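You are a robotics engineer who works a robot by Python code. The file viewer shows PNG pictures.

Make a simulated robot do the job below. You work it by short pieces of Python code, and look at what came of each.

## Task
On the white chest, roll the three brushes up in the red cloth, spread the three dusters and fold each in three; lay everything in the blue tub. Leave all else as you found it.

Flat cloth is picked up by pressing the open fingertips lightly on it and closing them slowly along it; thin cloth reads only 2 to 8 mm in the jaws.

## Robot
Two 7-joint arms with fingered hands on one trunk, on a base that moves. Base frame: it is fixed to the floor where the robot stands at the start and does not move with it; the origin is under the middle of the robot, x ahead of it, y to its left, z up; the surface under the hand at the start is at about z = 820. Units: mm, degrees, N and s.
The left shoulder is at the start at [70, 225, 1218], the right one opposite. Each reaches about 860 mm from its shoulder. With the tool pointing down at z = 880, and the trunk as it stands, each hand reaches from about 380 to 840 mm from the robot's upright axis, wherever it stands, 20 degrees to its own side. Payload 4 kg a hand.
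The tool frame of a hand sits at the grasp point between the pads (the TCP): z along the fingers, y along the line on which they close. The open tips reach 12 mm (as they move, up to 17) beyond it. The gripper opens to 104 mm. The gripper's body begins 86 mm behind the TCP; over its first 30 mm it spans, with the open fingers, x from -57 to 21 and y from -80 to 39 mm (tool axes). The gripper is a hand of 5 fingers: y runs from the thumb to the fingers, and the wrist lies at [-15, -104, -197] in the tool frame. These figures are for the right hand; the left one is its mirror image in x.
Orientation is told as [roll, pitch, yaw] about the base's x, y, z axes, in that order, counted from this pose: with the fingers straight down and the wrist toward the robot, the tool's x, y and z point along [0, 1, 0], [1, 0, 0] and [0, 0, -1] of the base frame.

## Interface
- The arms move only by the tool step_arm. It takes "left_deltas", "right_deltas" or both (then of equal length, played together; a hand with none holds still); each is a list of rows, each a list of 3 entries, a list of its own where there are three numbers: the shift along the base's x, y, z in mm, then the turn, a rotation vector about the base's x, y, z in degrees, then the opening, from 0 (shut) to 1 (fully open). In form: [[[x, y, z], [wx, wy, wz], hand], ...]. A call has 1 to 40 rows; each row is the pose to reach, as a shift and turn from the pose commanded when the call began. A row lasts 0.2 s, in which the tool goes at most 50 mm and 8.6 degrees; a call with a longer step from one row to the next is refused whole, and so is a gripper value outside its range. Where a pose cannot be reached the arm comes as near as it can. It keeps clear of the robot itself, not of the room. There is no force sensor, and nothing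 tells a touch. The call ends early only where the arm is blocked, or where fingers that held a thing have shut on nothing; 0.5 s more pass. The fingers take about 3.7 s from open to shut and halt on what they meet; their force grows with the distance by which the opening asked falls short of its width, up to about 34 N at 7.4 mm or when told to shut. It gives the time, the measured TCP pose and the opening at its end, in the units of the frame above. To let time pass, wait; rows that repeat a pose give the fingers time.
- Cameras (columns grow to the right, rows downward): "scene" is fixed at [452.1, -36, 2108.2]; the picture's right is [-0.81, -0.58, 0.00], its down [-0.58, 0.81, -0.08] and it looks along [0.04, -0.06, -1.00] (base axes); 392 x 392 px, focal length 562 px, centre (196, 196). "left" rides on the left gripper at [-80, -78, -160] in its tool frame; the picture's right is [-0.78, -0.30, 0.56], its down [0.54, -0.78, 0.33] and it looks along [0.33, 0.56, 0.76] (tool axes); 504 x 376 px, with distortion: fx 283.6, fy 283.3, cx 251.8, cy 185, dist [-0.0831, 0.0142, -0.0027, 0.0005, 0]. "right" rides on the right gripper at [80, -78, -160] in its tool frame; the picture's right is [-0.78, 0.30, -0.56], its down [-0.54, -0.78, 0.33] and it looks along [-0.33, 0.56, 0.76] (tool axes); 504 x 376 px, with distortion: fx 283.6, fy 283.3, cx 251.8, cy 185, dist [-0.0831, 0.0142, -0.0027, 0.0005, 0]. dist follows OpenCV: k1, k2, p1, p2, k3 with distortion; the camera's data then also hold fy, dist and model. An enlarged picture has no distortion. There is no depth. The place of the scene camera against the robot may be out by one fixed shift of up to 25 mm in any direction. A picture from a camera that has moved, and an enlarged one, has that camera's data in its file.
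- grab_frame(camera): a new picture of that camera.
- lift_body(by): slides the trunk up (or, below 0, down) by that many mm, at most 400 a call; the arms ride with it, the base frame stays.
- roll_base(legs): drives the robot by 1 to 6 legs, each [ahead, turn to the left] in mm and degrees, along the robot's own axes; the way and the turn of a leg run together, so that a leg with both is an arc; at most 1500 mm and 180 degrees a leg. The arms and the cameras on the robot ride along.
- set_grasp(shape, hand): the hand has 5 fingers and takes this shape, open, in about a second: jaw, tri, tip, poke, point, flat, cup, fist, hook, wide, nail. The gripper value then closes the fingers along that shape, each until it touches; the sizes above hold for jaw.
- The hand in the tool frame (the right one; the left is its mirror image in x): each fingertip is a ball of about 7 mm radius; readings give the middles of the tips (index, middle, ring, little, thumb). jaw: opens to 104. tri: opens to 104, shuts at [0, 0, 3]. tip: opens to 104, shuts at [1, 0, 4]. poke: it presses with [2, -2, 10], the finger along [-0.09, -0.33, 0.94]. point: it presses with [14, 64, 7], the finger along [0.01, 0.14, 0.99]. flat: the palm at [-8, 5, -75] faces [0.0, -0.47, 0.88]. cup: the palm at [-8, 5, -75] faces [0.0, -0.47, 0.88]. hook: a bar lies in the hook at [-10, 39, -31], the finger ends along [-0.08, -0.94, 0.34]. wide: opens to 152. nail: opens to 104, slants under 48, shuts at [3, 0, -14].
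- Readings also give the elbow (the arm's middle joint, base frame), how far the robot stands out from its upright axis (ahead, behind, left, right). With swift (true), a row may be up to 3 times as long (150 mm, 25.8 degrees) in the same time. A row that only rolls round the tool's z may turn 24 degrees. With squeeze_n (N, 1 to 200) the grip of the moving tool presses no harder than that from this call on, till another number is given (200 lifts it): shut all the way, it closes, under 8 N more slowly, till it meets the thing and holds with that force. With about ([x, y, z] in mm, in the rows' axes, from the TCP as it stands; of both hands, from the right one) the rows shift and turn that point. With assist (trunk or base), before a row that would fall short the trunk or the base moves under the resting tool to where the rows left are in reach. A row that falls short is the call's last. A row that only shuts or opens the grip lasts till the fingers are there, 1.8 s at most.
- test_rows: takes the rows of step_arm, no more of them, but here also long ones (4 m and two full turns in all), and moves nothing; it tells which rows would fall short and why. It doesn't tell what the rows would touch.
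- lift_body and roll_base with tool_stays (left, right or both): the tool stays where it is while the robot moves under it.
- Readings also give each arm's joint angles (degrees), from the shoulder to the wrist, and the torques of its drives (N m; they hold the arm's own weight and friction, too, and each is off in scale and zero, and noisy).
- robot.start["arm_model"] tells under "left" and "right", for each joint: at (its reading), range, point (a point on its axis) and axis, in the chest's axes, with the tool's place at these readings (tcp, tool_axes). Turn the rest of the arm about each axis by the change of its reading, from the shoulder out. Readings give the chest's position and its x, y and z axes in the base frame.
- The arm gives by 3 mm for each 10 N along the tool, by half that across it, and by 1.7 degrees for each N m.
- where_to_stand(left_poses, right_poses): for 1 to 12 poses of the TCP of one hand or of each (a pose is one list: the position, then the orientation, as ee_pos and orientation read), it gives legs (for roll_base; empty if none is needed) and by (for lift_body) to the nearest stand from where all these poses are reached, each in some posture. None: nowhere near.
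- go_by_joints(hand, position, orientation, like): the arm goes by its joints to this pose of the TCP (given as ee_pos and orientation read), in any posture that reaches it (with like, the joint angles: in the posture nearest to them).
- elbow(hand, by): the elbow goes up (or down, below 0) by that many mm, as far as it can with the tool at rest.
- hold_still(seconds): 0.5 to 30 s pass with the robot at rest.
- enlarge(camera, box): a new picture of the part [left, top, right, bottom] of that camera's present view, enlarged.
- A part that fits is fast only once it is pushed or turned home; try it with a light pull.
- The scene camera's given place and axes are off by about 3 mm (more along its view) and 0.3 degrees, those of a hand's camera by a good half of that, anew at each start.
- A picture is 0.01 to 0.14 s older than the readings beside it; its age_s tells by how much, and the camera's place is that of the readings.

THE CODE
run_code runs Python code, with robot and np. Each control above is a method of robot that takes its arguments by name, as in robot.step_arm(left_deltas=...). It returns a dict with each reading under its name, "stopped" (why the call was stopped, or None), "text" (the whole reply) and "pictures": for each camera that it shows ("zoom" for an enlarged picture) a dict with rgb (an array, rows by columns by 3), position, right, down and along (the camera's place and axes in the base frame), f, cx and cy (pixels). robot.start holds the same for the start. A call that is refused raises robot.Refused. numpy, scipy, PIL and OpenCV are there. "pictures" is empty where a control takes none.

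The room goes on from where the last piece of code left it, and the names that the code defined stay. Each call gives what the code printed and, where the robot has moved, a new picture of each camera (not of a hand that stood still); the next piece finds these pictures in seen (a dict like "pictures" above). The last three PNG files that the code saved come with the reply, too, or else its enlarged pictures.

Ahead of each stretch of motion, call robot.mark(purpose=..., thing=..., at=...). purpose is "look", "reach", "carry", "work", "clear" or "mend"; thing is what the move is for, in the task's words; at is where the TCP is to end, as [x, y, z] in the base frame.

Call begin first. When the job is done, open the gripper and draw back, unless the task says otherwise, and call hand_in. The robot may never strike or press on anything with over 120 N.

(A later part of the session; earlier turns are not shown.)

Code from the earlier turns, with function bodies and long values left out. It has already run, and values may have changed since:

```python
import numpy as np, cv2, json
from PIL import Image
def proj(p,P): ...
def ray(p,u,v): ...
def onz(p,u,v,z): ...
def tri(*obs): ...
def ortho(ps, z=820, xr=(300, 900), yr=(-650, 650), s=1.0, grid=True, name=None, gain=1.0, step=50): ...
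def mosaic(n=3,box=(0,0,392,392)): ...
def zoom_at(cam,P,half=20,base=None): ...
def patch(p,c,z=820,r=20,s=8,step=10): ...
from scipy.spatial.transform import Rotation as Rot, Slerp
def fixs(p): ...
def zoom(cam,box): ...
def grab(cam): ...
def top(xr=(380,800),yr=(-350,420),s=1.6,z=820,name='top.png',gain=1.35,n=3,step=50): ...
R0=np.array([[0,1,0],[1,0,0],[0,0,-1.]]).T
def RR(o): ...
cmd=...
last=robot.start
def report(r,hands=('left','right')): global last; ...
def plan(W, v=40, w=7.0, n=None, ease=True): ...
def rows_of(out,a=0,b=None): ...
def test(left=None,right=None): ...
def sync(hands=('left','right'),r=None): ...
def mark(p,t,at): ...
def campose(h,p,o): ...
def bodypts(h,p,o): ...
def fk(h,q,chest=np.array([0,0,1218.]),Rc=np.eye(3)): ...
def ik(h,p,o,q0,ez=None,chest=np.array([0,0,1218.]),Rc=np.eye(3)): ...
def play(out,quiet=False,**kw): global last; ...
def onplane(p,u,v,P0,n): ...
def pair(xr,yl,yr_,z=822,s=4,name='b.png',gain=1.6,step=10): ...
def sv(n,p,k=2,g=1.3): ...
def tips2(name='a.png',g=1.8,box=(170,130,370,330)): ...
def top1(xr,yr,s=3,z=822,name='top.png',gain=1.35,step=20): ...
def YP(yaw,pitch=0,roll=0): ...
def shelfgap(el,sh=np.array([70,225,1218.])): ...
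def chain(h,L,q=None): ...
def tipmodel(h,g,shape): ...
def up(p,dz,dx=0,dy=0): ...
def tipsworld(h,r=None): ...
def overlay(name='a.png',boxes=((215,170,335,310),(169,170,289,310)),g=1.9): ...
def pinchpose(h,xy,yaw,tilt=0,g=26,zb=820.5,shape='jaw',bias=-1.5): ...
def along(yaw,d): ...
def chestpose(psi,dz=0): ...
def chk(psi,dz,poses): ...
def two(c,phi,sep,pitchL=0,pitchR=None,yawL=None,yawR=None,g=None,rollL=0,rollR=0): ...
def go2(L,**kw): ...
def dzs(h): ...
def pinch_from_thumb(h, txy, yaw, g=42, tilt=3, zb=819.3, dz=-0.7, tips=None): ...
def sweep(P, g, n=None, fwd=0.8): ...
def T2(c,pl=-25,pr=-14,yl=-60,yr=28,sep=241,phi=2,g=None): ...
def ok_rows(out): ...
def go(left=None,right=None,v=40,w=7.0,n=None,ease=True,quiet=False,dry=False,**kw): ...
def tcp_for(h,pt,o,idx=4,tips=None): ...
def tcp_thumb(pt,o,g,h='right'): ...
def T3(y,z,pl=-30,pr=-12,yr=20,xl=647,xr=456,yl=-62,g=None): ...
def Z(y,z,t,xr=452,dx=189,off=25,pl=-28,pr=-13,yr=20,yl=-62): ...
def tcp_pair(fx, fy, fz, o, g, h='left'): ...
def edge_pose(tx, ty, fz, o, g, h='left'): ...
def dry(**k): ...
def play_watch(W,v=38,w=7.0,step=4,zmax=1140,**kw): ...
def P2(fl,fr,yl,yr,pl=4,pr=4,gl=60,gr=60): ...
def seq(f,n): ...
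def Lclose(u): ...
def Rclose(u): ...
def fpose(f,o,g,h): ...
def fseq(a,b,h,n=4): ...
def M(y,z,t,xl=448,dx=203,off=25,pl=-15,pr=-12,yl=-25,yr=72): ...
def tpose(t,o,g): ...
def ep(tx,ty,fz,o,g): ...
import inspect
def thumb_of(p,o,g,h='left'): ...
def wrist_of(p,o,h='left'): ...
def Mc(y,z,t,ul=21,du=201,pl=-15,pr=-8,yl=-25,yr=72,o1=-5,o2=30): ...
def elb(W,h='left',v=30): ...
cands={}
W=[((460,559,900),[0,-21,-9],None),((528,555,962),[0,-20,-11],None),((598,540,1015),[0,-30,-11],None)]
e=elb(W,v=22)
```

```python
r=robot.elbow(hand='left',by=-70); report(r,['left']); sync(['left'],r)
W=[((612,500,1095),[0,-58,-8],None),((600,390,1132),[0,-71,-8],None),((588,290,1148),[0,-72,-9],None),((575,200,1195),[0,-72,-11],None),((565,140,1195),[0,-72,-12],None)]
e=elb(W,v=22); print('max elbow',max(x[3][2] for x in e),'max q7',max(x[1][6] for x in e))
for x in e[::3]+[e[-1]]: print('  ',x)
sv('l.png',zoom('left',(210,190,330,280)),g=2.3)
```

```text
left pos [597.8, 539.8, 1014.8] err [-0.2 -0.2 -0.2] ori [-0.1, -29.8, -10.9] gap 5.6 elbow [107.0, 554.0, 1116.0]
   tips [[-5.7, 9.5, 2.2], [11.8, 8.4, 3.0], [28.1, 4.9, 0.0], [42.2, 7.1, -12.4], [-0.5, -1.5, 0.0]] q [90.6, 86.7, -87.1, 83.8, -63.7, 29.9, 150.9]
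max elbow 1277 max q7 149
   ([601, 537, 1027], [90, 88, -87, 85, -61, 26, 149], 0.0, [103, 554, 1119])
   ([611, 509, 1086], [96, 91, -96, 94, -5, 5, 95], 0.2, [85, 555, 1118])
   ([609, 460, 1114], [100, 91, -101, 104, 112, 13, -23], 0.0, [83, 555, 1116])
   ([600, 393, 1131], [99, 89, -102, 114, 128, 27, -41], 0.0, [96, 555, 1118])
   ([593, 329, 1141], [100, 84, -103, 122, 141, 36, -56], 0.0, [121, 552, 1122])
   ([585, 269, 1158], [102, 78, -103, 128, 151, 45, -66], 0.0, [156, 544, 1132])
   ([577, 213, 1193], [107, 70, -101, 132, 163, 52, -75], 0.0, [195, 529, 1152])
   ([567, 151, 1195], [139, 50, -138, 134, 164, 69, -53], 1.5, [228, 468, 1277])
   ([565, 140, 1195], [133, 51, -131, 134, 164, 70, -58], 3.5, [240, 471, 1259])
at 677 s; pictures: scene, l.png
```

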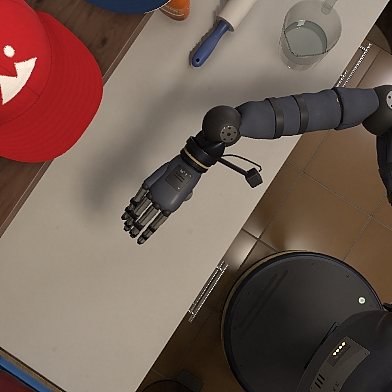

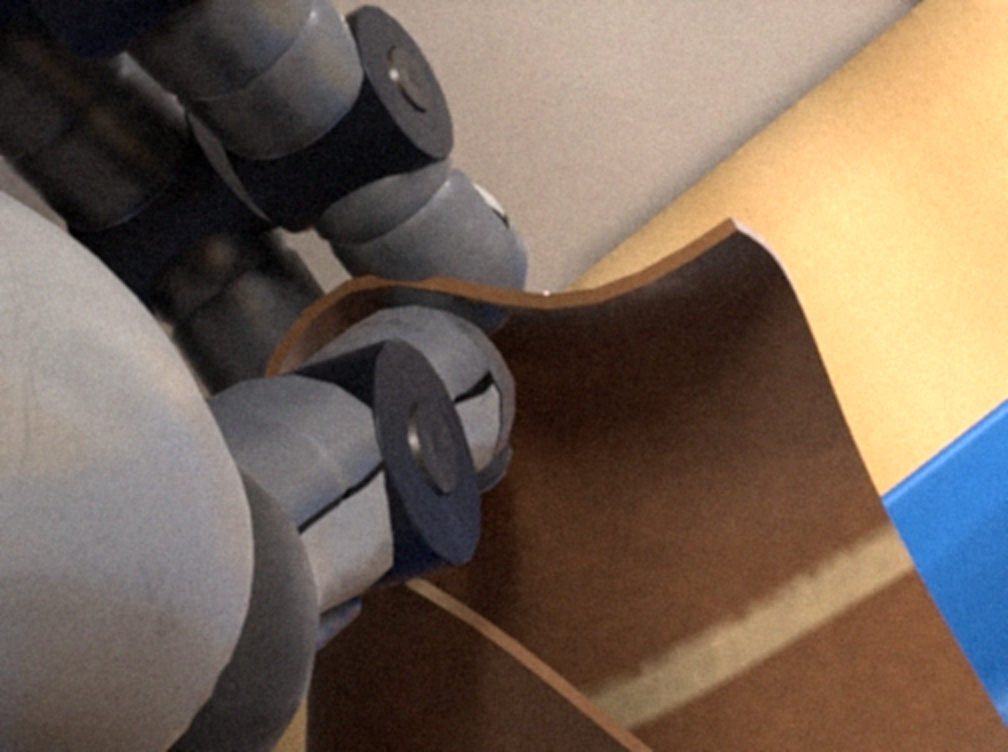

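```python
CH=np.array([0,0,1117.])
HP=np.array([[0,0,0],[-24,45,-50],[50,45,-60],[0,40,-100],[0,-104,-197],[-80,-78,-160]])  # hand points (left)
def trace(q0,q1,n=11):
    for u in np.linspace(0,1,n):
        q=np.array(q0)*(1-u)+np.array(q1)*u; P,R,pts=fk('left',q,CH)
        o=Rot.from_matrix(R@R0.T).as_euler('xyz',degrees=True)
        H=P+HP@R.T
        print(round(u,1),P.round(),o.round(),'top',H[:4,2].max().round(),'wrist',H[4].round(),'cam',H[5].round(),'elbow',pts[3].round())
q0=last['left_joint angles']
for pos,o,ez in [((595,380,1125),[0,-70,-8],960),((605,470,1100),[0,-66,-6],1000)]:
    q1,e,el=ik('left',np.array(pos,float),o,[15,60,0,115,0,-20,55],ez=ez,chest=CH); print(q1,e,el)
    trace(q0,q1)
```

```text
[  8.   60.3   8.  117.1  13.4 -16.3  50.3] 0.0 [112. 513. 960.]
0.0 [ 599.  538. 1019.] [ -0. -30. -11.] top 1125.0 wrist [ 414.  574. 1137.] cam [ 439.  488. 1118.] elbow [ 109.  553. 1118.]
0.1 [ 622.  481. 1045.] [  3. -37. -20.] top 1149.0 wrist [ 429.  541. 1139.] cam [ 445.  452. 1122.] elbow [ 123.  551. 1114.]
0.2 [ 636.  430. 1069.] [  7. -44. -28.] top 1168.0 wrist [ 439.  509. 1137.] cam [ 448.  419. 1122.] elbow [ 137.  549. 1106.]
0.3 [ 643.  387. 1092.] [ 10. -51. -34.] top 1185.0 wrist [ 445.  480. 1133.] cam [ 450.  389. 1122.] elbow [ 148.  545. 1093.]
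0.4 [ 645.  354. 1112.] [ 13. -57. -39.] top 1198.0 wrist [ 447.  454. 1128.] cam [ 450.  363. 1120.] elbow [ 156.  542. 1078.]
0.5 [ 643.  334. 1128.] [ 15. -63. -40.] top 1208.0 wrist [ 444.  434. 1123.] cam [ 448.  342. 1120.] elbow [ 160.  538. 1060.]
0.6 [ 638.  325. 1140.] [ 16. -67. -39.] top 1214.0 wrist [ 437.  418. 1117.] cam [ 444.  327. 1119.] elbow [ 160.  534. 1040.]
0.7 [ 632.  328. 1146.] [ 13. -71. -33.] top 1216.0 wrist [ 427.  409. 1111.] cam [ 439.  318. 1118.] elbow [ 155.  529. 1019.]
0.8 [ 623.  340. 1145.] [  8. -72. -24.] top 1214.0 wrist [ 413.  405. 1105.] cam [ 431.  315. 1116.] elbow [146. 524. 998.]
0.9 [ 611.  358. 1138.] [  3. -72. -15.] top 1207.0 wrist [ 397.  406. 1100.] cam [ 422.  318. 1112.] elbow [131. 519. 978.]
1.0 [ 595.  380. 1125.] [  0. -70.  -8.] top 1197.0 wrist [ 376.  411. 1095.] cam [ 408.  325. 1106.] elbow [112. 513. 960.]
[ -1.4  69.2  13.8 104.2  30.5  -4.2  40.9] 0.1 [  86.  535. 1004.]
0.0 [ 599.  538. 1019.] [ -0. -30. -11.] top 1125.0 wrist [ 414.  574. 1137.] cam [ 439.  488. 1118.] elbow [ 109.  553. 1118.]
0.1 [ 616.  496. 1040.] [  2. -36. -18.] top 1144.0 wrist [ 424.  554. 1137.] cam [ 441.  465. 1121.] elbow [ 118.  552. 1114.]
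0.2 [ 628.  460. 1060.] [  4. -43. -24.] top 1161.0 wrist [ 431.  534. 1134.] cam [ 443.  444. 1121.] elbow [ 127.  551. 1107.]
0.3 [ 635.  431. 1079.] [  6. -49. -29.] top 1174.0 wrist [ 436.  517. 1130.] cam [ 444.  426. 1119.] elbow [ 133.  549. 1097.]
0.4 [ 640.  412. 1095.] [  8. -55. -31.] top 1185.0 wrist [ 438.  502. 1123.] cam [ 446.  411. 1117.] elbow [ 137.  547. 1085.]
0.5 [ 641.  403. 1108.] [  9. -60. -31.] top 1192.0 wrist [ 437.  491. 1116.] cam [ 446.  400. 1114.] elbow [ 138.  545. 1071.]
0.6 [ 640.  403. 1116.] [  8. -64. -29.] top 1196.0 wrist [ 433.  484. 1109.] cam [ 445.  393. 1111.] elbow [ 135.  543. 1056.]
0.7 [ 636.  412. 1119.] [  6. -67. -24.] top 1196.0 wrist [ 425.  481. 1102.] cam [ 443.  391. 1108.] elbow [ 128.  542. 1041.]
0.8 [ 630.  427. 1117.] [  3. -68. -17.] top 1192.0 wrist [ 415.  481. 1095.] cam [ 438.  393. 1104.] elbow [ 118.  540. 1027.]
0.9 [ 619.  448. 1111.] [  1. -68. -11.] top 1186.0 wrist [ 401.  486. 1090.] cam [ 431.  399. 1099.] elbow [ 104.  537. 1014.]
1.0 [ 605.  470. 1101.] [ -0. -66.  -6.] top 1178.0 wrist [ 384.  493. 1085.] cam [ 420.  409. 1094.] elbow [  86.  535. 1004.]
at 677 s; pictures: none, as the robot has not moved
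```

```python
for pos,o,ez in [((585,260,1110),[0,-68,-12],1000),((580,220,1130),[0,-68,-15],1000),((590,300,1090),[0,-62,-12],1010)]:
    q1,e,el=ik('left',np.array(pos,float),o,[40,55,-30,125,0,-40,70],ez=ez,chest=CH); print(q1,e,el)
    trace(q0,q1,9)
```

```text
[ 27.7  65.9 -24.1 127.9 -15.  -33.1  81.4] 0.0 [ 152.  523. 1000.]
0.0 [ 599.  538. 1019.] [ -0. -30. -11.] top 1125.0 wrist [ 414.  574. 1137.] cam [ 439.  488. 1118.] elbow [ 109.  553. 1118.]
0.1 [ 624.  470. 1042.] [  4. -38. -21.] top 1145.0 wrist [ 429.  529. 1132.] cam [ 445.  441. 1115.] elbow [ 123.  551. 1114.]
0.2 [ 637.  408. 1063.] [  8. -46. -29.] top 1161.0 wrist [ 437.  485. 1125.] cam [ 448.  395. 1110.] elbow [ 137.  549. 1106.]
0.4 [ 640.  355. 1082.] [ 12. -53. -35.] top 1173.0 wrist [ 439.  443. 1116.] cam [ 447.  352. 1105.] elbow [ 148.  546. 1094.]
0.5 [ 637.  313. 1099.] [ 15. -59. -37.] top 1183.0 wrist [ 434.  405. 1107.] cam [ 442.  314. 1101.] elbow [ 156.  542. 1078.]
0.6 [ 628.  283. 1111.] [ 15. -64. -37.] top 1189.0 wrist [ 424.  372. 1100.] cam [ 433.  280. 1099.] elbow [ 162.  538. 1061.]
0.8 [ 616.  266. 1118.] [ 12. -68. -31.] top 1192.0 wrist [ 409.  344. 1094.] cam [ 422.  253. 1099.] elbow [ 163.  533. 1041.]
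0.9 [ 602.  259. 1118.] [  6. -69. -22.] top 1190.0 wrist [ 390.  322. 1090.] cam [ 409.  233. 1099.] elbow [ 160.  528. 1021.]
1.0 [ 585.  260. 1110.] [ -0. -68. -12.] top 1185.0 wrist [ 368.  306. 1087.] cam [ 395.  219. 1098.] elbow [ 152.  523. 1000.]
[ 37.2  62.7 -30.6 130.   -8.2 -36.9  75. ] 0.0 [ 180.  514. 1000.]
0.0 [ 599.  538. 1019.] [ -0. -30. -11.] top 1125.0 wrist [ 414.  574. 1137.] cam [ 439.  488. 1118.] elbow [ 109.  553. 1118.]
0.1 [ 627.  464. 1048.] [  4. -39. -22.] top 1150.0 wrist [ 431.  525. 1135.] cam [ 447.  436. 1118.] elbow [ 126.  551. 1115.]
0.2 [ 640.  396. 1075.] [  9. -47. -30.] top 1171.0 wrist [ 440.  477. 1130.] cam [ 450.  387. 1116.] elbow [ 141.  548. 1107.]
0.4 [ 643.  338. 1099.] [ 13. -55. -37.] top 1188.0 wrist [ 442.  431. 1124.] cam [ 449.  340. 1114.] elbow [ 156.  544. 1095.]
0.5 [ 638.  292. 1119.] [ 16. -61. -40.] top 1200.0 wrist [ 437.  389. 1118.] cam [ 443.  297. 1113.] elbow [ 167.  539. 1081.]
0.6 [ 628.  259. 1133.] [ 16. -67. -39.] top 1208.0 wrist [ 426.  351. 1113.] cam [ 434.  260. 1114.] elbow [ 176.  534. 1063.]
0.8 [ 614.  237. 1141.] [ 12. -70. -33.] top 1212.0 wrist [ 410.  320. 1110.] cam [ 421.  229. 1116.] elbow [ 182.  527. 1044.]
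0.9 [ 599.  225. 1140.] [  6. -70. -24.] top 1211.0 wrist [ 390.  295. 1108.] cam [ 406.  205. 1118.] elbow [ 183.  521. 1022.]
1.0 [ 580.  220. 1130.] [ -0. -68. -15.] top 1205.0 wrist [ 366.  277. 1107.] cam [ 388.  189. 1118.] elbow [ 180.  514. 1000.]
[ 19.6  69.5 -14.4 124.3  -1.3 -26.8  72.6] 0.0 [ 128.  532. 1010.]
0.0 [ 599.  538. 1019.] [ -0. -30. -11.] top 1125.0 wrist [ 414.  574. 1137.] cam [ 439.  488. 1118.] elbow [ 109.  553. 1118.]
0.1 [ 621.  475. 1043.] [  3. -38. -20.] top 1146.0 wrist [ 426.  535. 1133.] cam [ 443.  446. 1117.] elbow [ 121.  552. 1114.]
0.2 [ 633.  419. 1064.] [  6. -46. -27.] top 1162.0 wrist [ 433.  496. 1127.] cam [ 444.  406. 1113.] elbow [ 131.  550. 1106.]
0.4 [ 636.  373. 1083.] [  9. -53. -32.] top 1175.0 wrist [ 435.  460. 1119.] cam [ 443.  369. 1110.] elbow [ 140.  547. 1094.]
0.5 [ 634.  338. 1098.] [ 10. -58. -33.] top 1184.0 wrist [ 431.  428. 1112.] cam [ 439.  336. 1107.] elbow [ 145.  545. 1080.]
0.6 [ 628.  315. 1107.] [ 10. -63. -31.] top 1188.0 wrist [ 422.  400. 1105.] cam [ 433.  308. 1105.] elbow [ 147.  542. 1064.]
0.8 [ 618.  303. 1109.] [  6. -65. -25.] top 1188.0 wrist [ 409.  377. 1099.] cam [ 424.  286. 1103.] elbow [ 145.  539. 1046.]
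0.9 [ 606.  299. 1104.] [  3. -65. -18.] top 1183.0 wrist [ 392.  359. 1094.] cam [ 413.  270. 1101.] elbow [ 139.  536. 1028.]
1.0 [ 590.  300. 1091.] [  0. -62. -12.] top 1173.0 wrist [ 372.  346. 1091.] cam [ 399.  259. 1097.] elbow [ 128.  532. 1010.]
at 677 s; pictures: none, as the robot has not moved
```

```python
mark('mend','bring the brown duster back to the chest',(585,260,1110))
r=robot.go_by_joints(hand='left',position=[585,260,1110],orientation=[0,-68,-12],like=[27.7,65.9,-24.1,127.9,-15.,-33.1,81.4])
sync(['left'],r); cmd['left']['g']=0.0; report(r,['left']); print(r['text'][-300:]); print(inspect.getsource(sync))
sv('l.png',grab('left'),g=1.6)
sv('r.png',zoom('right',(60,0,330,203)),g=1.8)
```

```text
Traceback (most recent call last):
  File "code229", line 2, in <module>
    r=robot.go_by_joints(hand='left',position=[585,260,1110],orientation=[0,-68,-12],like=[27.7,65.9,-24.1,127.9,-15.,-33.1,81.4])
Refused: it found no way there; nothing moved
at 677 s; pictures: scene
```

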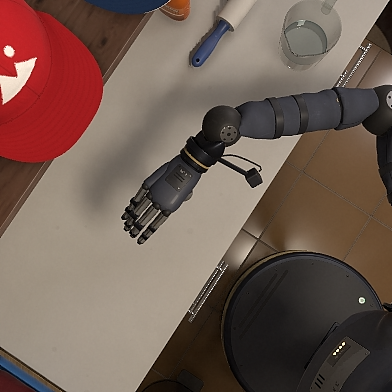

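```python
q0=np.array(last['left_joint angles']); 
qa=np.array([89,87,-92,108,-60,-19,148.]); qb=np.array([88,80,-94,124,-38,-41,122.])
P0,Rr0,_=fk('left',q0,CH); dP=cmd['left']['p']-P0
def poseq(q):
    P,R,pts=fk('left',q,CH); return P+dP,Rot.from_matrix(R@R0.T),pts[3]
W=[]
for q in [q0+(qa-q0)*u for u in (.25,.5,.75,1)]+[qa+(qb-qa)*u for u in (.33,.66,1)]:
    P,R,E=poseq(q); o=R.as_euler('xyz',degrees=True); W.append((P,list(o),None)); print(P.round(),o.round(),E.round(),'top',(P+HP@(R.as_matrix()@R0).T)[:4,2].max().round())
e=elb(W,v=22); print('max elbow',max(x[3][2] for x in e),'max q7',max(x[1][6] for x in e))
for x in e: print('  ',x)
go(left=W,v=22,dry=True)
```

```text
[ 616.  505. 1037.] [  2. -39. -13.] [ 108.  553. 1118.] top 1140.0
[ 625.  470. 1062.] [  3. -48. -14.] [ 108.  554. 1117.] top 1158.0
[ 626.  436. 1087.] [  3. -58. -14.] [ 107.  554. 1116.] top 1175.0
[ 617.  406. 1113.] [  0. -66. -11.] [ 107.  554. 1116.] top 1190.0
[ 613.  363. 1121.] [ -1. -70. -11.] [ 120.  552. 1115.] top 1193.0
[ 606.  327. 1122.] [ -3. -71.  -8.] [ 133.  550. 1114.] top 1192.0
[ 595.  296. 1117.] [ -5. -71.  -5.] [ 147.  547. 1113.] top 1187.0
max elbow 1119 max q7 153
   ([603, 532, 1020], [90, 87, -88, 85, -63, 27, 150], 0.0, [107, 554, 1119])
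   ([611, 516, 1030], [89, 87, -88, 88, -62, 21, 149], 0.0, [107, 554, 1118])
   ([618, 500, 1040], [89, 87, -88, 91, -60, 16, 148], 0.0, [107, 554, 1118])
   ([623, 484, 1051], [88, 87, -88, 93, -59, 10, 146], 0.0, [107, 554, 1117])
   ([625, 467, 1063], [86, 87, -86, 96, -55, 4, 142], 0.0, [106, 554, 1117])
   ([626, 451, 1075], [72, 87, -72, 99, -66, -1, 153], 0.3, [105, 554, 1113])
   ([626, 435, 1088], [71, 87, -73, 102, -64, -7, 151], 0.0, [106, 554, 1112])
   ([622, 420, 1103], [71, 87, -73, 105, -62, -13, 149], 0.0, [105, 554, 1112])
   ([617, 404, 1114], [70, 87, -74, 108, -61, -19, 148], 0.0, [105, 554, 1111])
   ([615, 385, 1118], [71, 86, -74, 111, -57, -22, 143], 0.0, [110, 553, 1110])
   ([613, 364, 1121], [71, 85, -74, 113, -54, -25, 139], 0.0, [117, 552, 1107])
   ([610, 344, 1122], [71, 84, -75, 116, -49, -29, 133], 0.0, [124, 551, 1105])
   ([605, 324, 1122], [71, 82, -76, 119, -45, -33, 128], 0.0, [131, 550, 1102])
   ([599, 305, 1119], [72, 81, -77, 122, -40, -37, 122], 0.0, [139, 548, 1100])
   ([595, 296, 1117], [72, 80, -77, 124, -38, -39, 120], 0.0, [143, 547, 1098])
ok
at 677 s; pictures: scene
```

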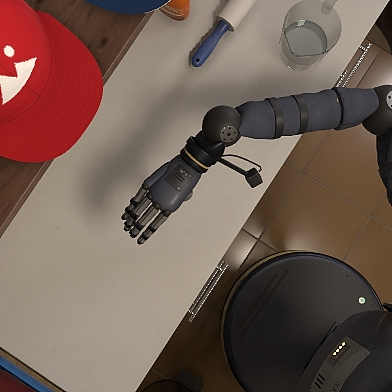

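```python
mark('mend','bring the brown duster back to the chest',W[-1][0])
go(left=W,v=22)
sv('l.png',grab('left'),g=1.6)
sv('r.png',zoom('right',(60,0,330,203)),g=1.8)
```

```text
left pos [595.4, 294.9, 1117.6] err [-0.  -0.7  0.7] ori [-4.9, -70.7, -5.5] gap 5.4 elbow [143.0, 547.0, 1094.0]
   tips [[-5.7, 9.5, 2.2], [11.8, 8.4, 3.0], [28.1, 4.9, 0.0], [42.2, 7.1, -12.4], [-0.5, -1.5, 0.0]] q [72.4, 80.0, -76.6, 124.1, -36.1, -38.6, 118.1]
at 682 s; pictures: scene, left, l.png, r.png
```

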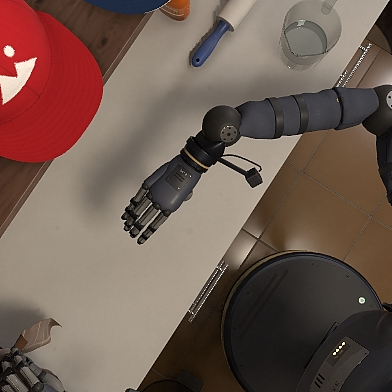

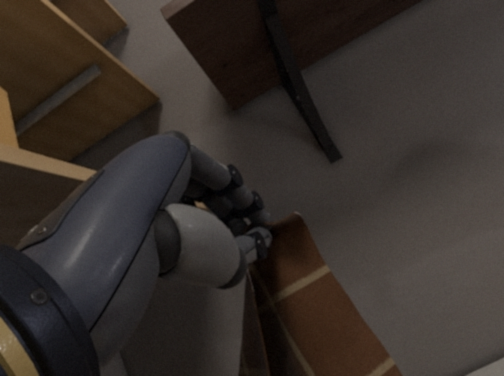

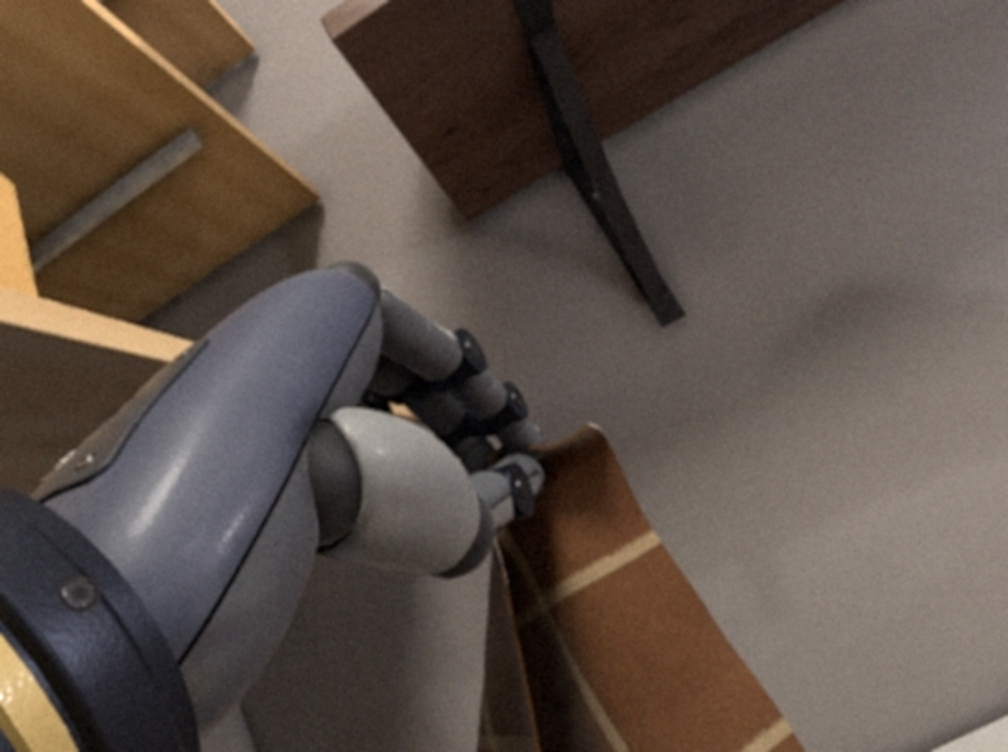

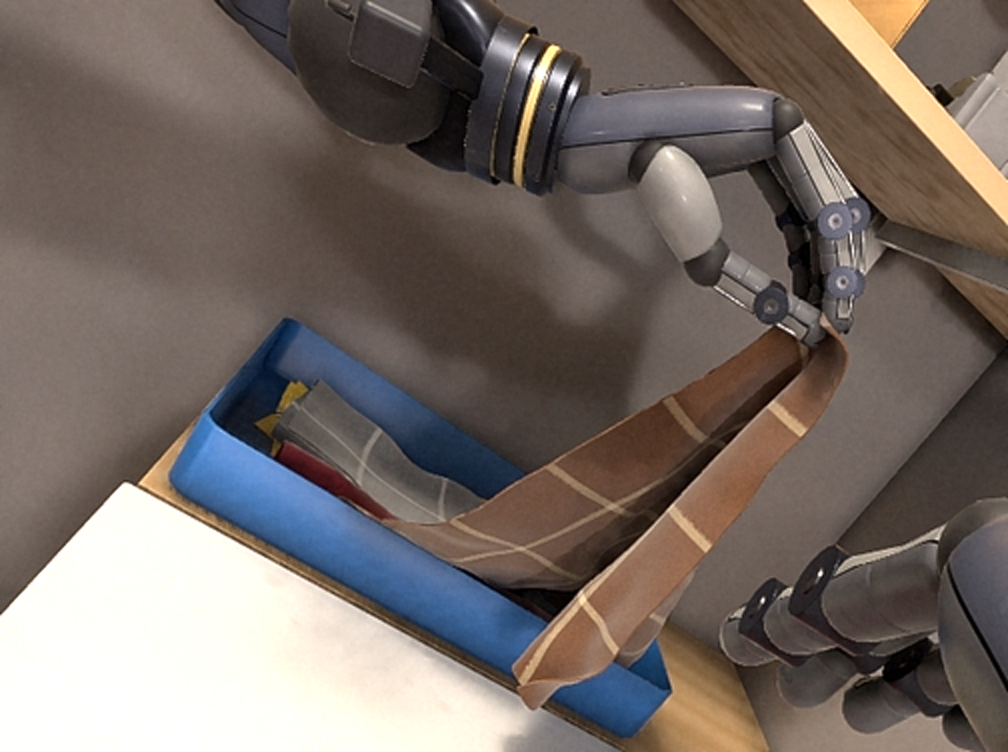

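```python
WL=[((588,230,1165),[0,-68,-10],None),((600,130,1215),[0,-60,-16],None),((630,40,1180),[0,-52,-20],None),((645,5,1115),[0,-46,-22],None)]
WR=[((555,-90,1015),[0,-34,82],80),((575,-170,1000),[0,-30,78],60),((595,-220,975),[0,-26,75],46),((600,-230,960),[0,-24,74],40)]
e=elb(WL,v=24); print('max elbow',max(x[3][2] for x in e))
for x in e[::2]+[e[-1]]: print('  ',x)
print(elb(WR,'right')[-1])
go(left=WL,right=WR,v=24,dry=True)
```

```text
max elbow 1162
   ([594, 287, 1124], [73, 80, -77, 125, -34, -40, 116], 0.0, [147, 546, 1099])
   ([589, 250, 1152], [80, 75, -77, 129, -19, -44, 101], 0.0, [172, 539, 1104])
   ([589, 211, 1178], [87, 69, -77, 130, -5, -49, 91], 0.0, [206, 526, 1115])
   ([593, 169, 1204], [94, 62, -78, 127, 7, -52, 83], 0.0, [242, 507, 1135])
   ([600, 128, 1215], [98, 55, -78, 124, 15, -54, 80], 0.0, [274, 483, 1152])
   ([614, 83, 1204], [99, 47, -80, 119, 18, -56, 78], 0.0, [307, 452, 1161])
   ([629, 44, 1183], [99, 40, -82, 114, 20, -56, 78], 0.0, [332, 422, 1162])
   ([639, 18, 1150], [97, 36, -83, 110, 20, -56, 77], 0.0, [347, 402, 1155])
   ([645, 5, 1115], [95, 34, -85, 109, 19, -55, 78], 0.0, [354, 392, 1143])
   ([645, 5, 1115], [95, 34, -85, 109, 19, -55, 78], 0.0, [354, 392, 1143])
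([600, -230, 960], [76, 56, -71, 76, 134, -63, -66], 0.0, [268, -486, 1074])
ok
at 682 s; pictures: scene
```

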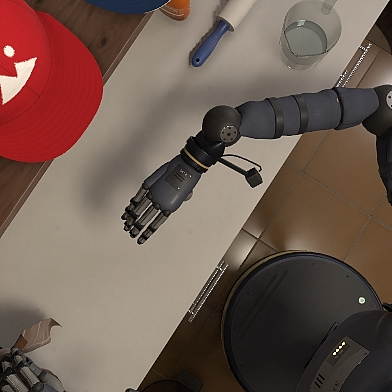

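```python
r=robot.elbow(hand='left',by=-140); report(r,['left']); g_=cmd['left']['g']; sync(['left'],r); cmd['left']['g']=0.0
e=elb(WL,v=24); print('max elbow',max(x[3][2] for x in e))
for x in e[::3]+[e[-1]]: print('  ',x)
```

```text
left pos [595.9, 295.7, 1117.4] err [0.5 0.1 0.5] ori [-4.9, -70.9, -5.2] gap 5.4 elbow [146.0, 503.0, 953.0]
   tips [[-5.7, 9.5, 2.2], [11.8, 8.4, 3.0], [26.9, 5.6, -0.5], [42.2, 7.1, -12.4], [-0.5, -1.5, 0.0]] q [19.3, 58.0, -9.7, 124.0, -8.7, -27.2, 69.6]
max elbow 1030
   ([594, 287, 1125], [21, 58, -11, 125, -8, -30, 69], 0.0, [151, 504, 960])
   ([588, 230, 1165], [40, 56, -24, 130, 2, -45, 60], 0.0, [208, 493, 981])
   ([593, 169, 1204], [58, 47, -33, 127, 15, -57, 51], 0.0, [277, 459, 1009])
   ([606, 105, 1212], [68, 37, -40, 122, 18, -64, 48], 0.0, [327, 412, 1028])
   ([629, 44, 1183], [70, 28, -46, 114, 18, -66, 47], 0.0, [355, 366, 1029])
   ([643, 9, 1127], [68, 24, -50, 109, 17, -64, 46], 0.0, [360, 344, 1013])
   ([645, 5, 1115], [67, 24, -50, 109, 16, -63, 46], 0.0, [359, 343, 1008])
at 684 s; pictures: scene
```

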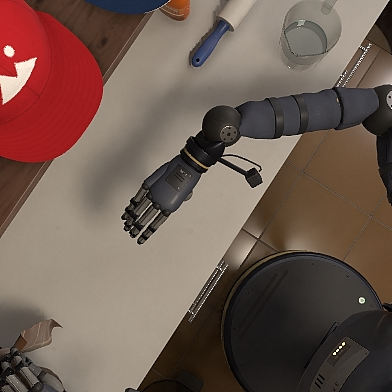

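```python
pl=grab('left'); S=grab('scene')
d=ray(pl,325/2,22/2); n=np.cross(ray(S,3,232),ray(S,150,32))
t=-(n@(pl['position']-S['position']))/(n@d); print('front corner',pl['position']+t*d)
sv('l.png',pl,g=1.6)
```

```text
front corner [ 661.15269339  296.33597544 1416.85336856]
at 684 s; pictures: l.png
```

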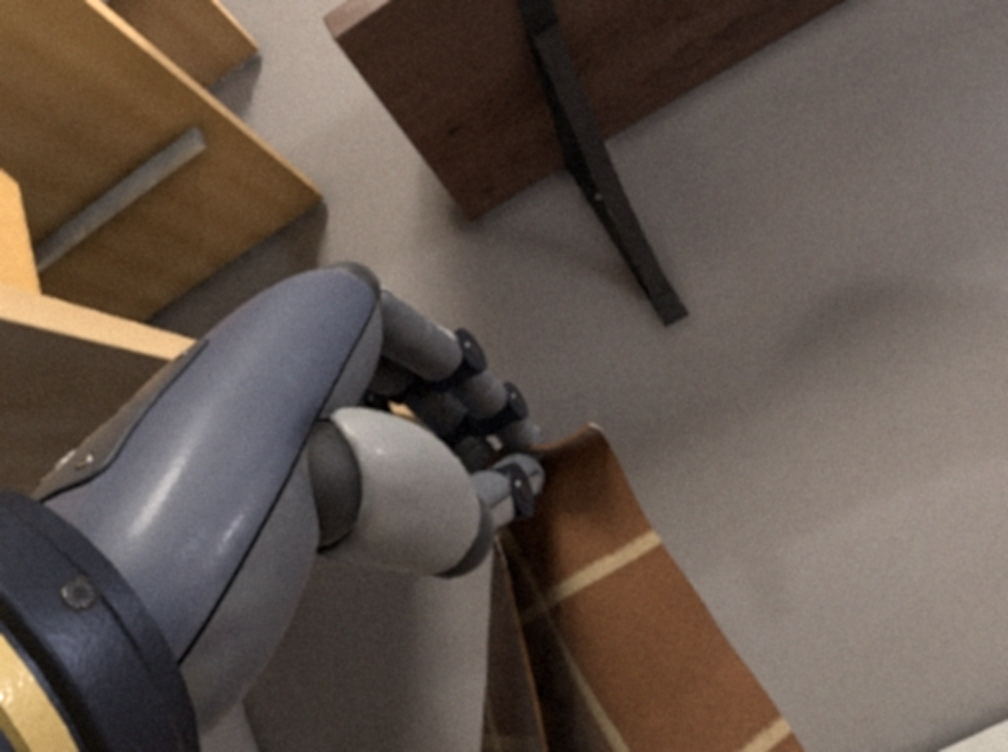

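```python
mark('mend','bring the brown duster back to the chest',WL[-1][0])
go(left=WL,right=WR,v=24)
sv('r.png',grab('right'),g=1.5)
ps=top(xr=(380,820),yr=(-160,420),s=1.6,name='top.png')
```

```text
left pos [645.0, 4.1, 1114.5] err [-0.  -0.9 -0.5] ori [-0.4, -46.0, -21.8] gap 5.4 elbow [359.0, 344.0, 1009.0]
   tips [[-5.7, 9.5, 2.2], [11.8, 8.4, 3.0], [27.9, 4.3, -0.2], [42.2, 7.1, -12.4], [0.1, -1.3, -0.3]] q [67.8, 23.6, -50.9, 108.3, 17.0, -63.3, 47.3]
right pos [600.5, -230.6, 958.8] err [ 0.5 -0.6 -1.2] ori [-0.1, -23.7, 74.0] gap 40.9 elbow [268.0, -486.0, 1071.0]
   tips [[6.2, 27.3, 3.6], [-11.3, 27.6, 4.7], [-27.7, 27.8, 0.1], [-42.7, 30.3, -12.0], [0.8, -27.8, 3.9]] q [75.7, 55.7, -70.3, 76.7, 133.3, -63.0, -65.7]
at 689 s; pictures: scene, right, left, r.png, top.png
```

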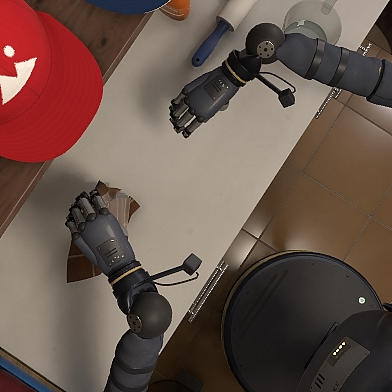

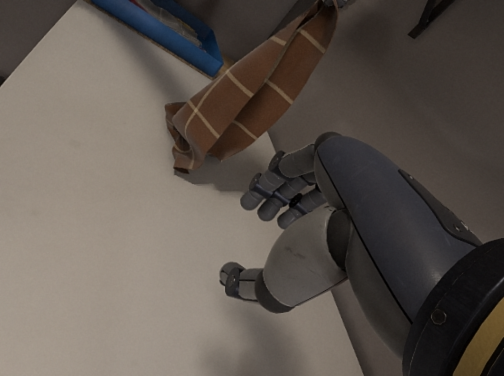

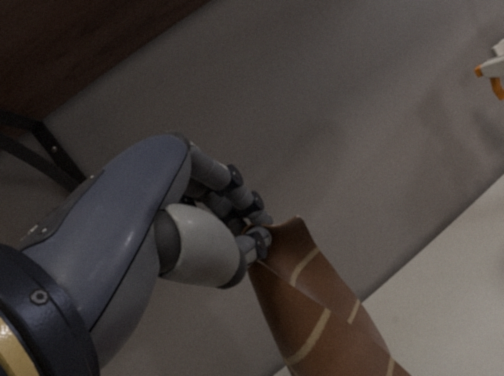

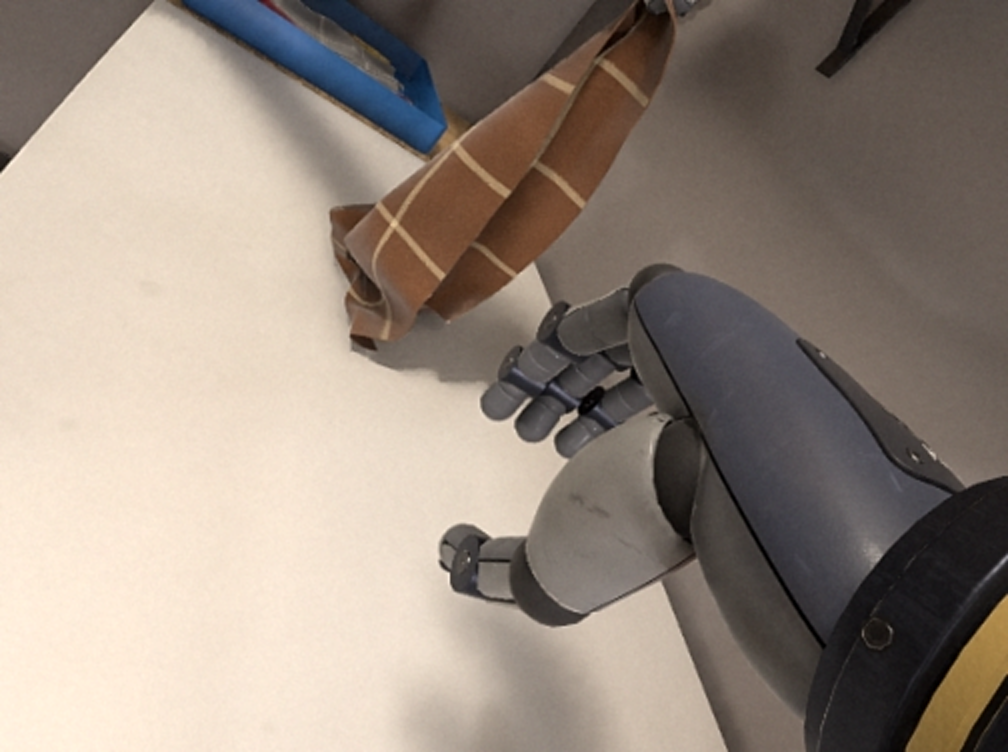

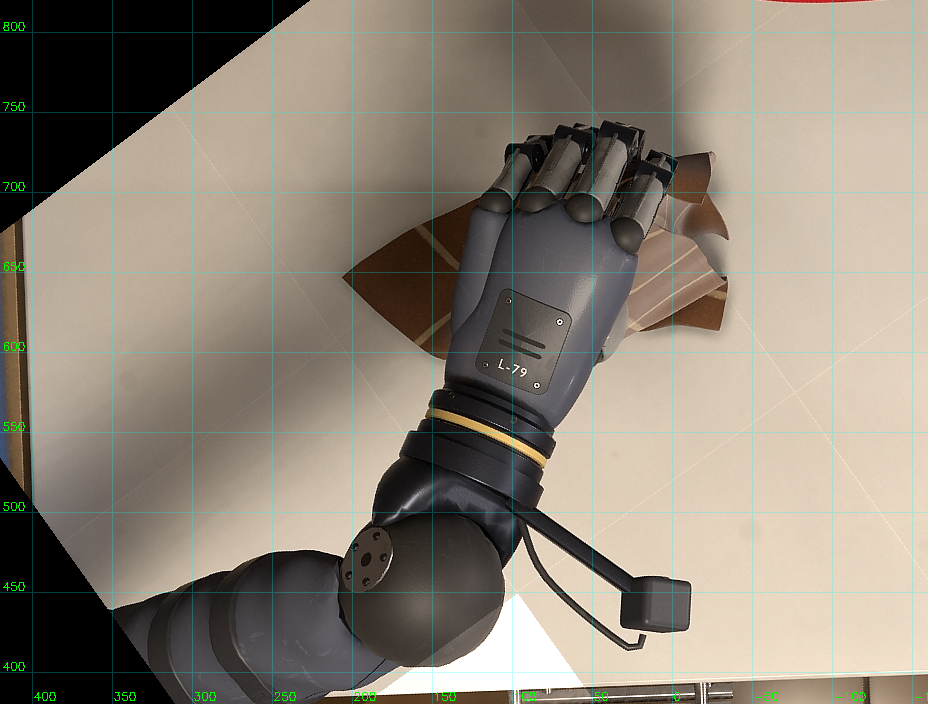

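```python
prz=zoom('right',(150,80,290,185)); sv('r.png',prz,g=1.7)
psz=zoom('scene',(90,170,150,230)); sv('s.png',psz,g=1.5)
sv('r2.png',zoom('right',(85,0,235,112)),g=1.9)
```

```text
at 689 s; pictures: r.png, s.png, r2.png
```

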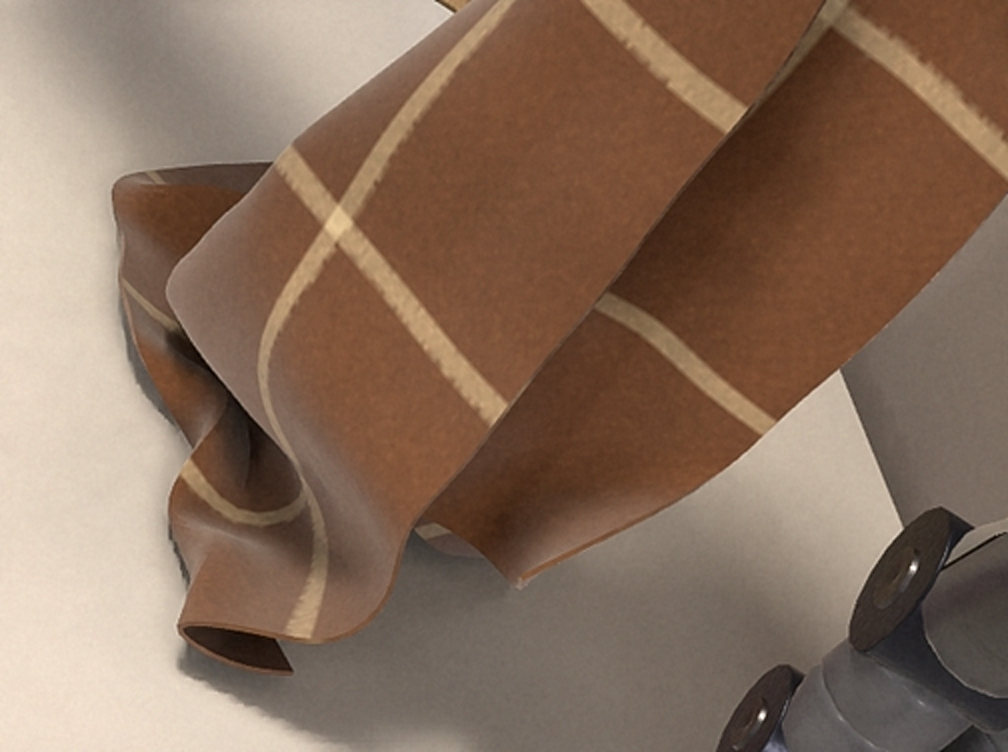

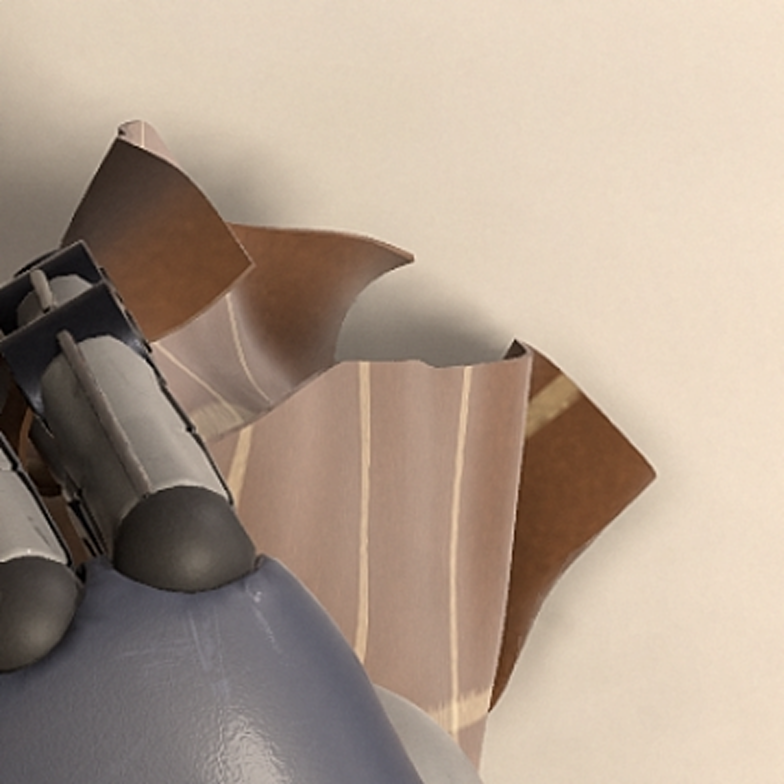

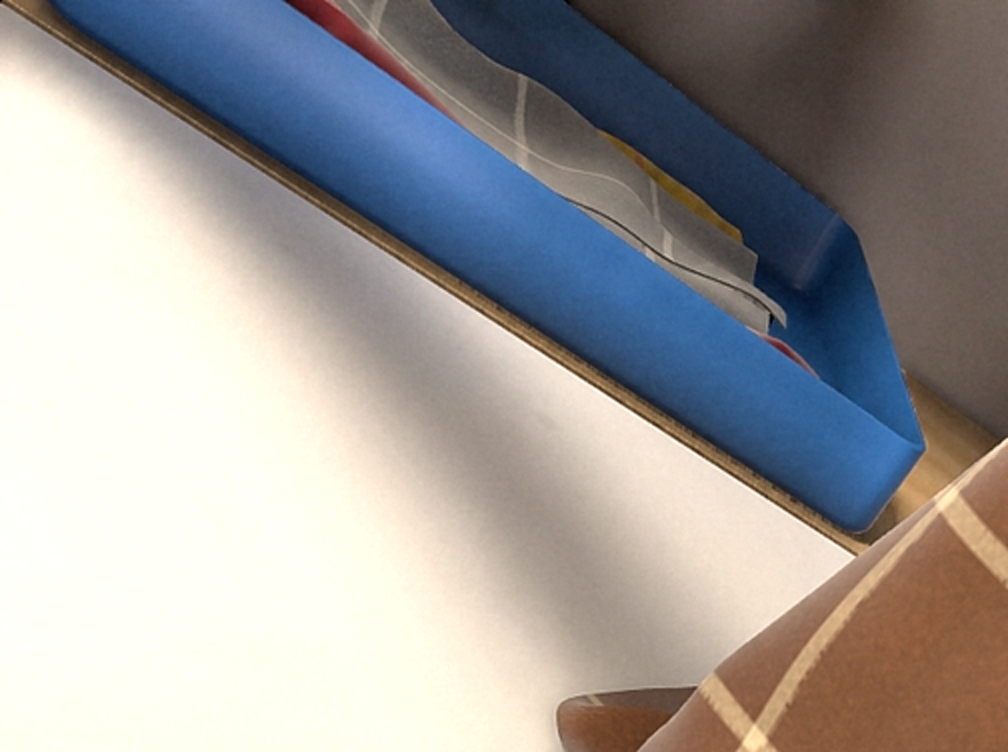

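```python
FR,err=tri((prz,522/2,585/2),(psz,413/2,259/2)); print('FR',FR.round(1),err)
print('NL',tri((prz,293/2,672/2),(psz,520/2,342/2)),'NL stripe',tri((prz,300/2,638/2),(psz,572/2,385/2)), 'fold',tri((prz,180/2,627/2),(psz,656/2,474/2)))
print('stripe3 on hem',tri((prz,772/2,425/2),(psz,228/2,226/2)),tri((prz,772/2,425/2),(psz,215/2,226/2)))
# epipolar lines of hem points in the scene zoom
im=cv2.resize(np.clip(psz['rgb']*1.5,0,255).astype(np.uint8),None,fx=2,fy=2)
for k,(u,v) in enumerate([(600,547),(690,495),(772,425),(470,543),(440,525),(500,418),(405,540)]):
    d=ray(prz,u/2,v/2); Q=prz['position']+np.outer(np.linspace(250,520,60),d); uv=proj(psz,Q)*2
    cv2.polylines(im,[uv.astype(np.int32)],False,(0,255,255),1); j=np.argmin(abs(uv[:,0]-480)); cv2.putText(im,str(k),tuple(uv[j].astype(int)),0,0.6,(0,0,255),2)
Image.fromarray(im).save('s.png')
```

```text
FR [659.4 -35.3 882.8] [0.6, 0.6]
NL (array([639.15471522, -32.77300243, 837.4982893 ]), [4.9, 4.9]) NL stripe (array([630.41133406, -33.54281732, 847.30118205]), [0.5, 0.5]) fold (array([611.09621966, -29.38044252, 834.68890921]), [0.7, 0.7])
stripe3 on hem (array([680.73017802, -24.13755784, 934.94214112]), [2.2, 2.2]) (array([682.13837817, -22.71773458, 934.27481146]), [1.8, 1.8])
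at 689 s; pictures: s.png
```

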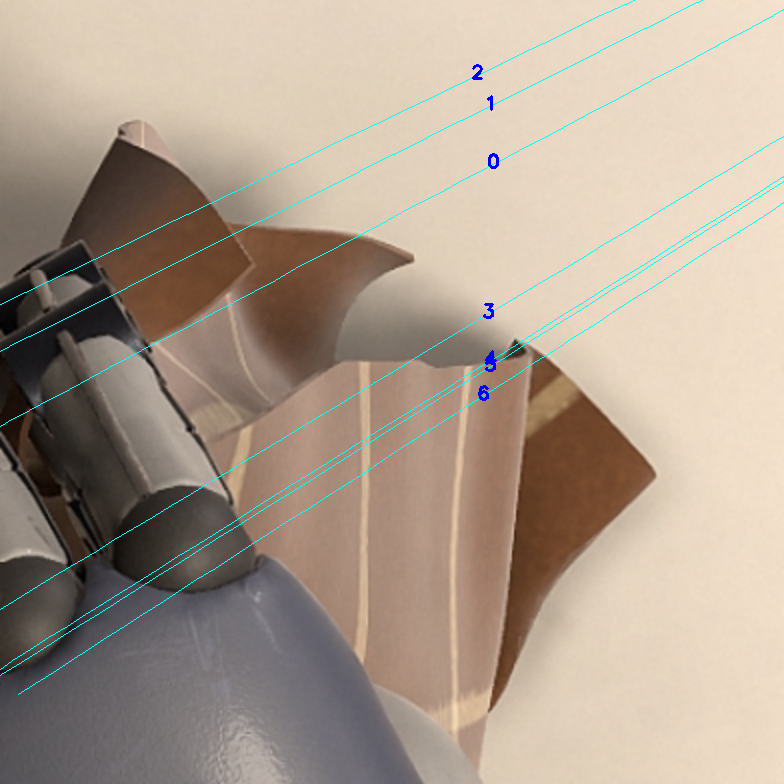

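```python
for a,b in [((600,547),(358,235)),((690,495),(240,226)),((470,543),(310,412)),((505,565),(352,305))]: print(tri((prz,a[0]/2,a[1]/2),(psz,b[0]/2,b[1]/2)))
print('NL flap hem at stripe',tri((prz,500/2,418/2),(psz,468/2,367/2)),tri((prz,740/2,122/2),(psz,363/2,363/2)))
def ori_from(zdir,ydir):
    z=np.array(zdir,float); z/=np.linalg.norm(z); y=np.array(ydir,float); y-=z*(y@z); y/=np.linalg.norm(y); x=np.cross(y,z)
    return Rot.from_matrix(np.c_[x,y,z]@R0.T)
for zd,yd in [((0,1,-0.45),(1,0,0)),((-0.1,1,-0.7),(1,0,-0.2)),((-0.15,1,-0.5),(0.9,0,-0.4))]:
    R=ori_from(zd,yd); p=np.array([672,-8,897.])
    print(R.as_euler('xyz',degrees=True).round(),wrist_of(p,R,'right').round(),chk(0,-100,{'right':[(p,R)]}))
```

```text
(array([667.23727815, -33.6305396 , 897.78836153]), [0.1, 0.1])
(array([680.96376535, -23.68832622, 912.30868794]), [0.4, 0.4])
(array([660.83678326,  -4.3931016 , 866.79799594]), [0.7, 0.7])
(array([662.54529596, -22.52731958, 876.95707206]), [2.3, 2.3])
NL flap hem at stripe (array([637.43592595, -26.34172623, 908.49740945]), [0.9, 0.9]) (array([640.66803243, -18.38985323, 978.83575856]), [0.9, 0.9])
[66.  0.  0.] [ 568. -194.  964.] [('r', [80, 34, -101, 78, 164, -4, -6], 0.0, [350, -392, 1064])]
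[54. 10. -2.] [ 583. -175. 1016.] [('r', [101, 24, -129, 77, 164, -7, 18], 0.0, [373, -348, 1166])]
[61. 22. -3.] [ 597. -184. 1012.] [('r', [98, 25, -126, 73, 164, -16, 29], 0.0, [374, -351, 1151])]
at 689 s; pictures: none, as the robot has not moved
```

```python
pp=np.array([672,-10,893.])
res=[]
for zx in (-0.4,-0.25,-0.1):
  for zz in (-0.7,-1.0,-1.4):
    for yz in (0,-0.25,-0.5):
      for yy in (0,0.25):
        R=ori_from((zx,1,zz),(1,yy,yz)); Rm=R.as_matrix()@R0
        out=plan({'right':[(pp-Rm[:,2]*60,R,30),(pp,R,30)]},40); p,q,g=out['right']
        c=chk(0,-100,{'right':[(p[i],q[i]) for i in range(0,len(p),2)]+[(p[-1],q[-1])]})
        n=np.array([.85,-.25,-.42]); n/=np.linalg.norm(n)
        res.append((round(np.degrees(np.arccos(Rm[:,1]@n))),max(x[1][4] for x in c),c[-1][1],c[-1][3],Rm[:,2].round(2),Rm[:,1].round(2),(zx,zz,yy,yz)))
for r_ in sorted([r for r in res if r[1]<155 and r[2][5]<-18],key=lambda r:r[0])[:8]: print(r_)
```

```text
(10, 133, [95, 24, -111, 71, 106, -34, 69], [378, -343, 1140], array([-0.17,  0.7 , -0.7 ]), array([ 0.93, -0.11, -0.34]), (-0.25, -1.0, 0, -0.5))
(10, 133, [97, 25, -114, 78, 91, -29, 88], [374, -350, 1148], array([-0.07,  0.71, -0.71]), array([ 0.94, -0.18, -0.28]), (-0.1, -1.0, 0, -0.5))
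(12, 133, [96, 21, -108, 67, 103, -43, 65], [385, -323, 1142], array([-0.23,  0.57, -0.79]), array([ 0.94, -0.09, -0.33]), (-0.4, -1.4, 0, -0.5))
(12, 134, [91, 26, -108, 69, 120, -31, 58], [374, -354, 1119], array([-0.2 ,  0.8 , -0.56]), array([ 0.91, -0.06, -0.41]), (-0.25, -0.7, 0, -0.5))
(12, 133, [96, 22, -110, 73, 93, -40, 76], [381, -332, 1146], array([-0.14,  0.58, -0.81]), array([ 0.95, -0.14, -0.27]), (-0.25, -1.4, 0, -0.5))
(13, 133, [92, 22, -106, 64, 114, -42, 57], [382, -332, 1126], array([-0.27,  0.68, -0.68]), array([ 0.91, -0.04, -0.41]), (-0.4, -1.0, 0, -0.5))
(14, 133, [95, 24, -107, 78, 79, -40, 89], [378, -342, 1138], array([-0.06,  0.58, -0.81]), array([ 0.96, -0.19, -0.2 ]), (-0.1, -1.4, 0, -0.5))
(16, 133, [88, 24, -101, 60, 125, -42, 48], [379, -340, 1101], array([-0.31,  0.78, -0.54]), array([ 0.88,  0.03, -0.47]), (-0.4, -0.7, 0, -0.5))
at 689 s; pictures: none, as the robot has not moved
```

```python
Rp=ori_from((-0.25,1,-0.85),(1,0,-0.4)); Rm=Rp.as_matrix()@R0; print(Rm.round(2),Rp.as_euler('xyz',degrees=True).round())
pp=np.array([674,-11,895.]); ad=np.array([-0.05,0.9,-0.42])
h1=pp-ad*50
W=[(h1-ad*60+[-15,0,0],Slerp([0,1],Rot.concatenate([cmd['right']['r'],Rp]))(0.75),32),(h1,Rp,30)]
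mark('reach','brown duster: the other corner of the held hem',h1)
go(right=W,v=26)
print(tipsworld('right').round(1))
pr=grab('right'); 
im=cv2.resize(np.clip(pr['rgb']*1.6,0,255).astype(np.uint8),None,fx=2,fy=2)
for X in [FR,[667.2,-33.6,897.8],[681,-23.7,912.3],[681,-23,934],[660.8,-4.4,866.8],[673,-11,892]]:
    u,v=proj(pr,np.array([X],float))[0]*2; cv2.circle(im,(int(u),int(v)),4,(0,255,255),1)
Image.fromarray(im).save('r.png')
sv('s.png',zoom('scene',(90,160,160,230)),g=1.5)
```

```text
[[ 0.28  0.94 -0.19]
 [ 0.66 -0.05  0.75]
 [ 0.7  -0.33 -0.64]] [48. 19. -3.]
right pos [676.0, -56.5, 915.1] err [-0.5 -0.5 -0.9] ori [47.7, 19.8, -2.7] gap 29.3 elbow [361.0, -383.0, 1125.0]
   tips [[6.0, 21.4, 3.7], [-10.9, 23.2, 3.6], [-27.2, 22.8, -0.4], [-42.7, 24.9, -12.5], [0.5, -22.8, 2.6]] q [92.6, 32.1, -104.4, 71.3, 115.2, -36.3, 54.2]
[[697.1 -50.7 909.7]
 [694.  -62.  897.4]
 [689.8 -75.8 888.7]
 [689.8 -95.2 884.9]
 [654.2 -53.2 921.5]]
at 693 s; pictures: scene, right, r.png, s.png
```

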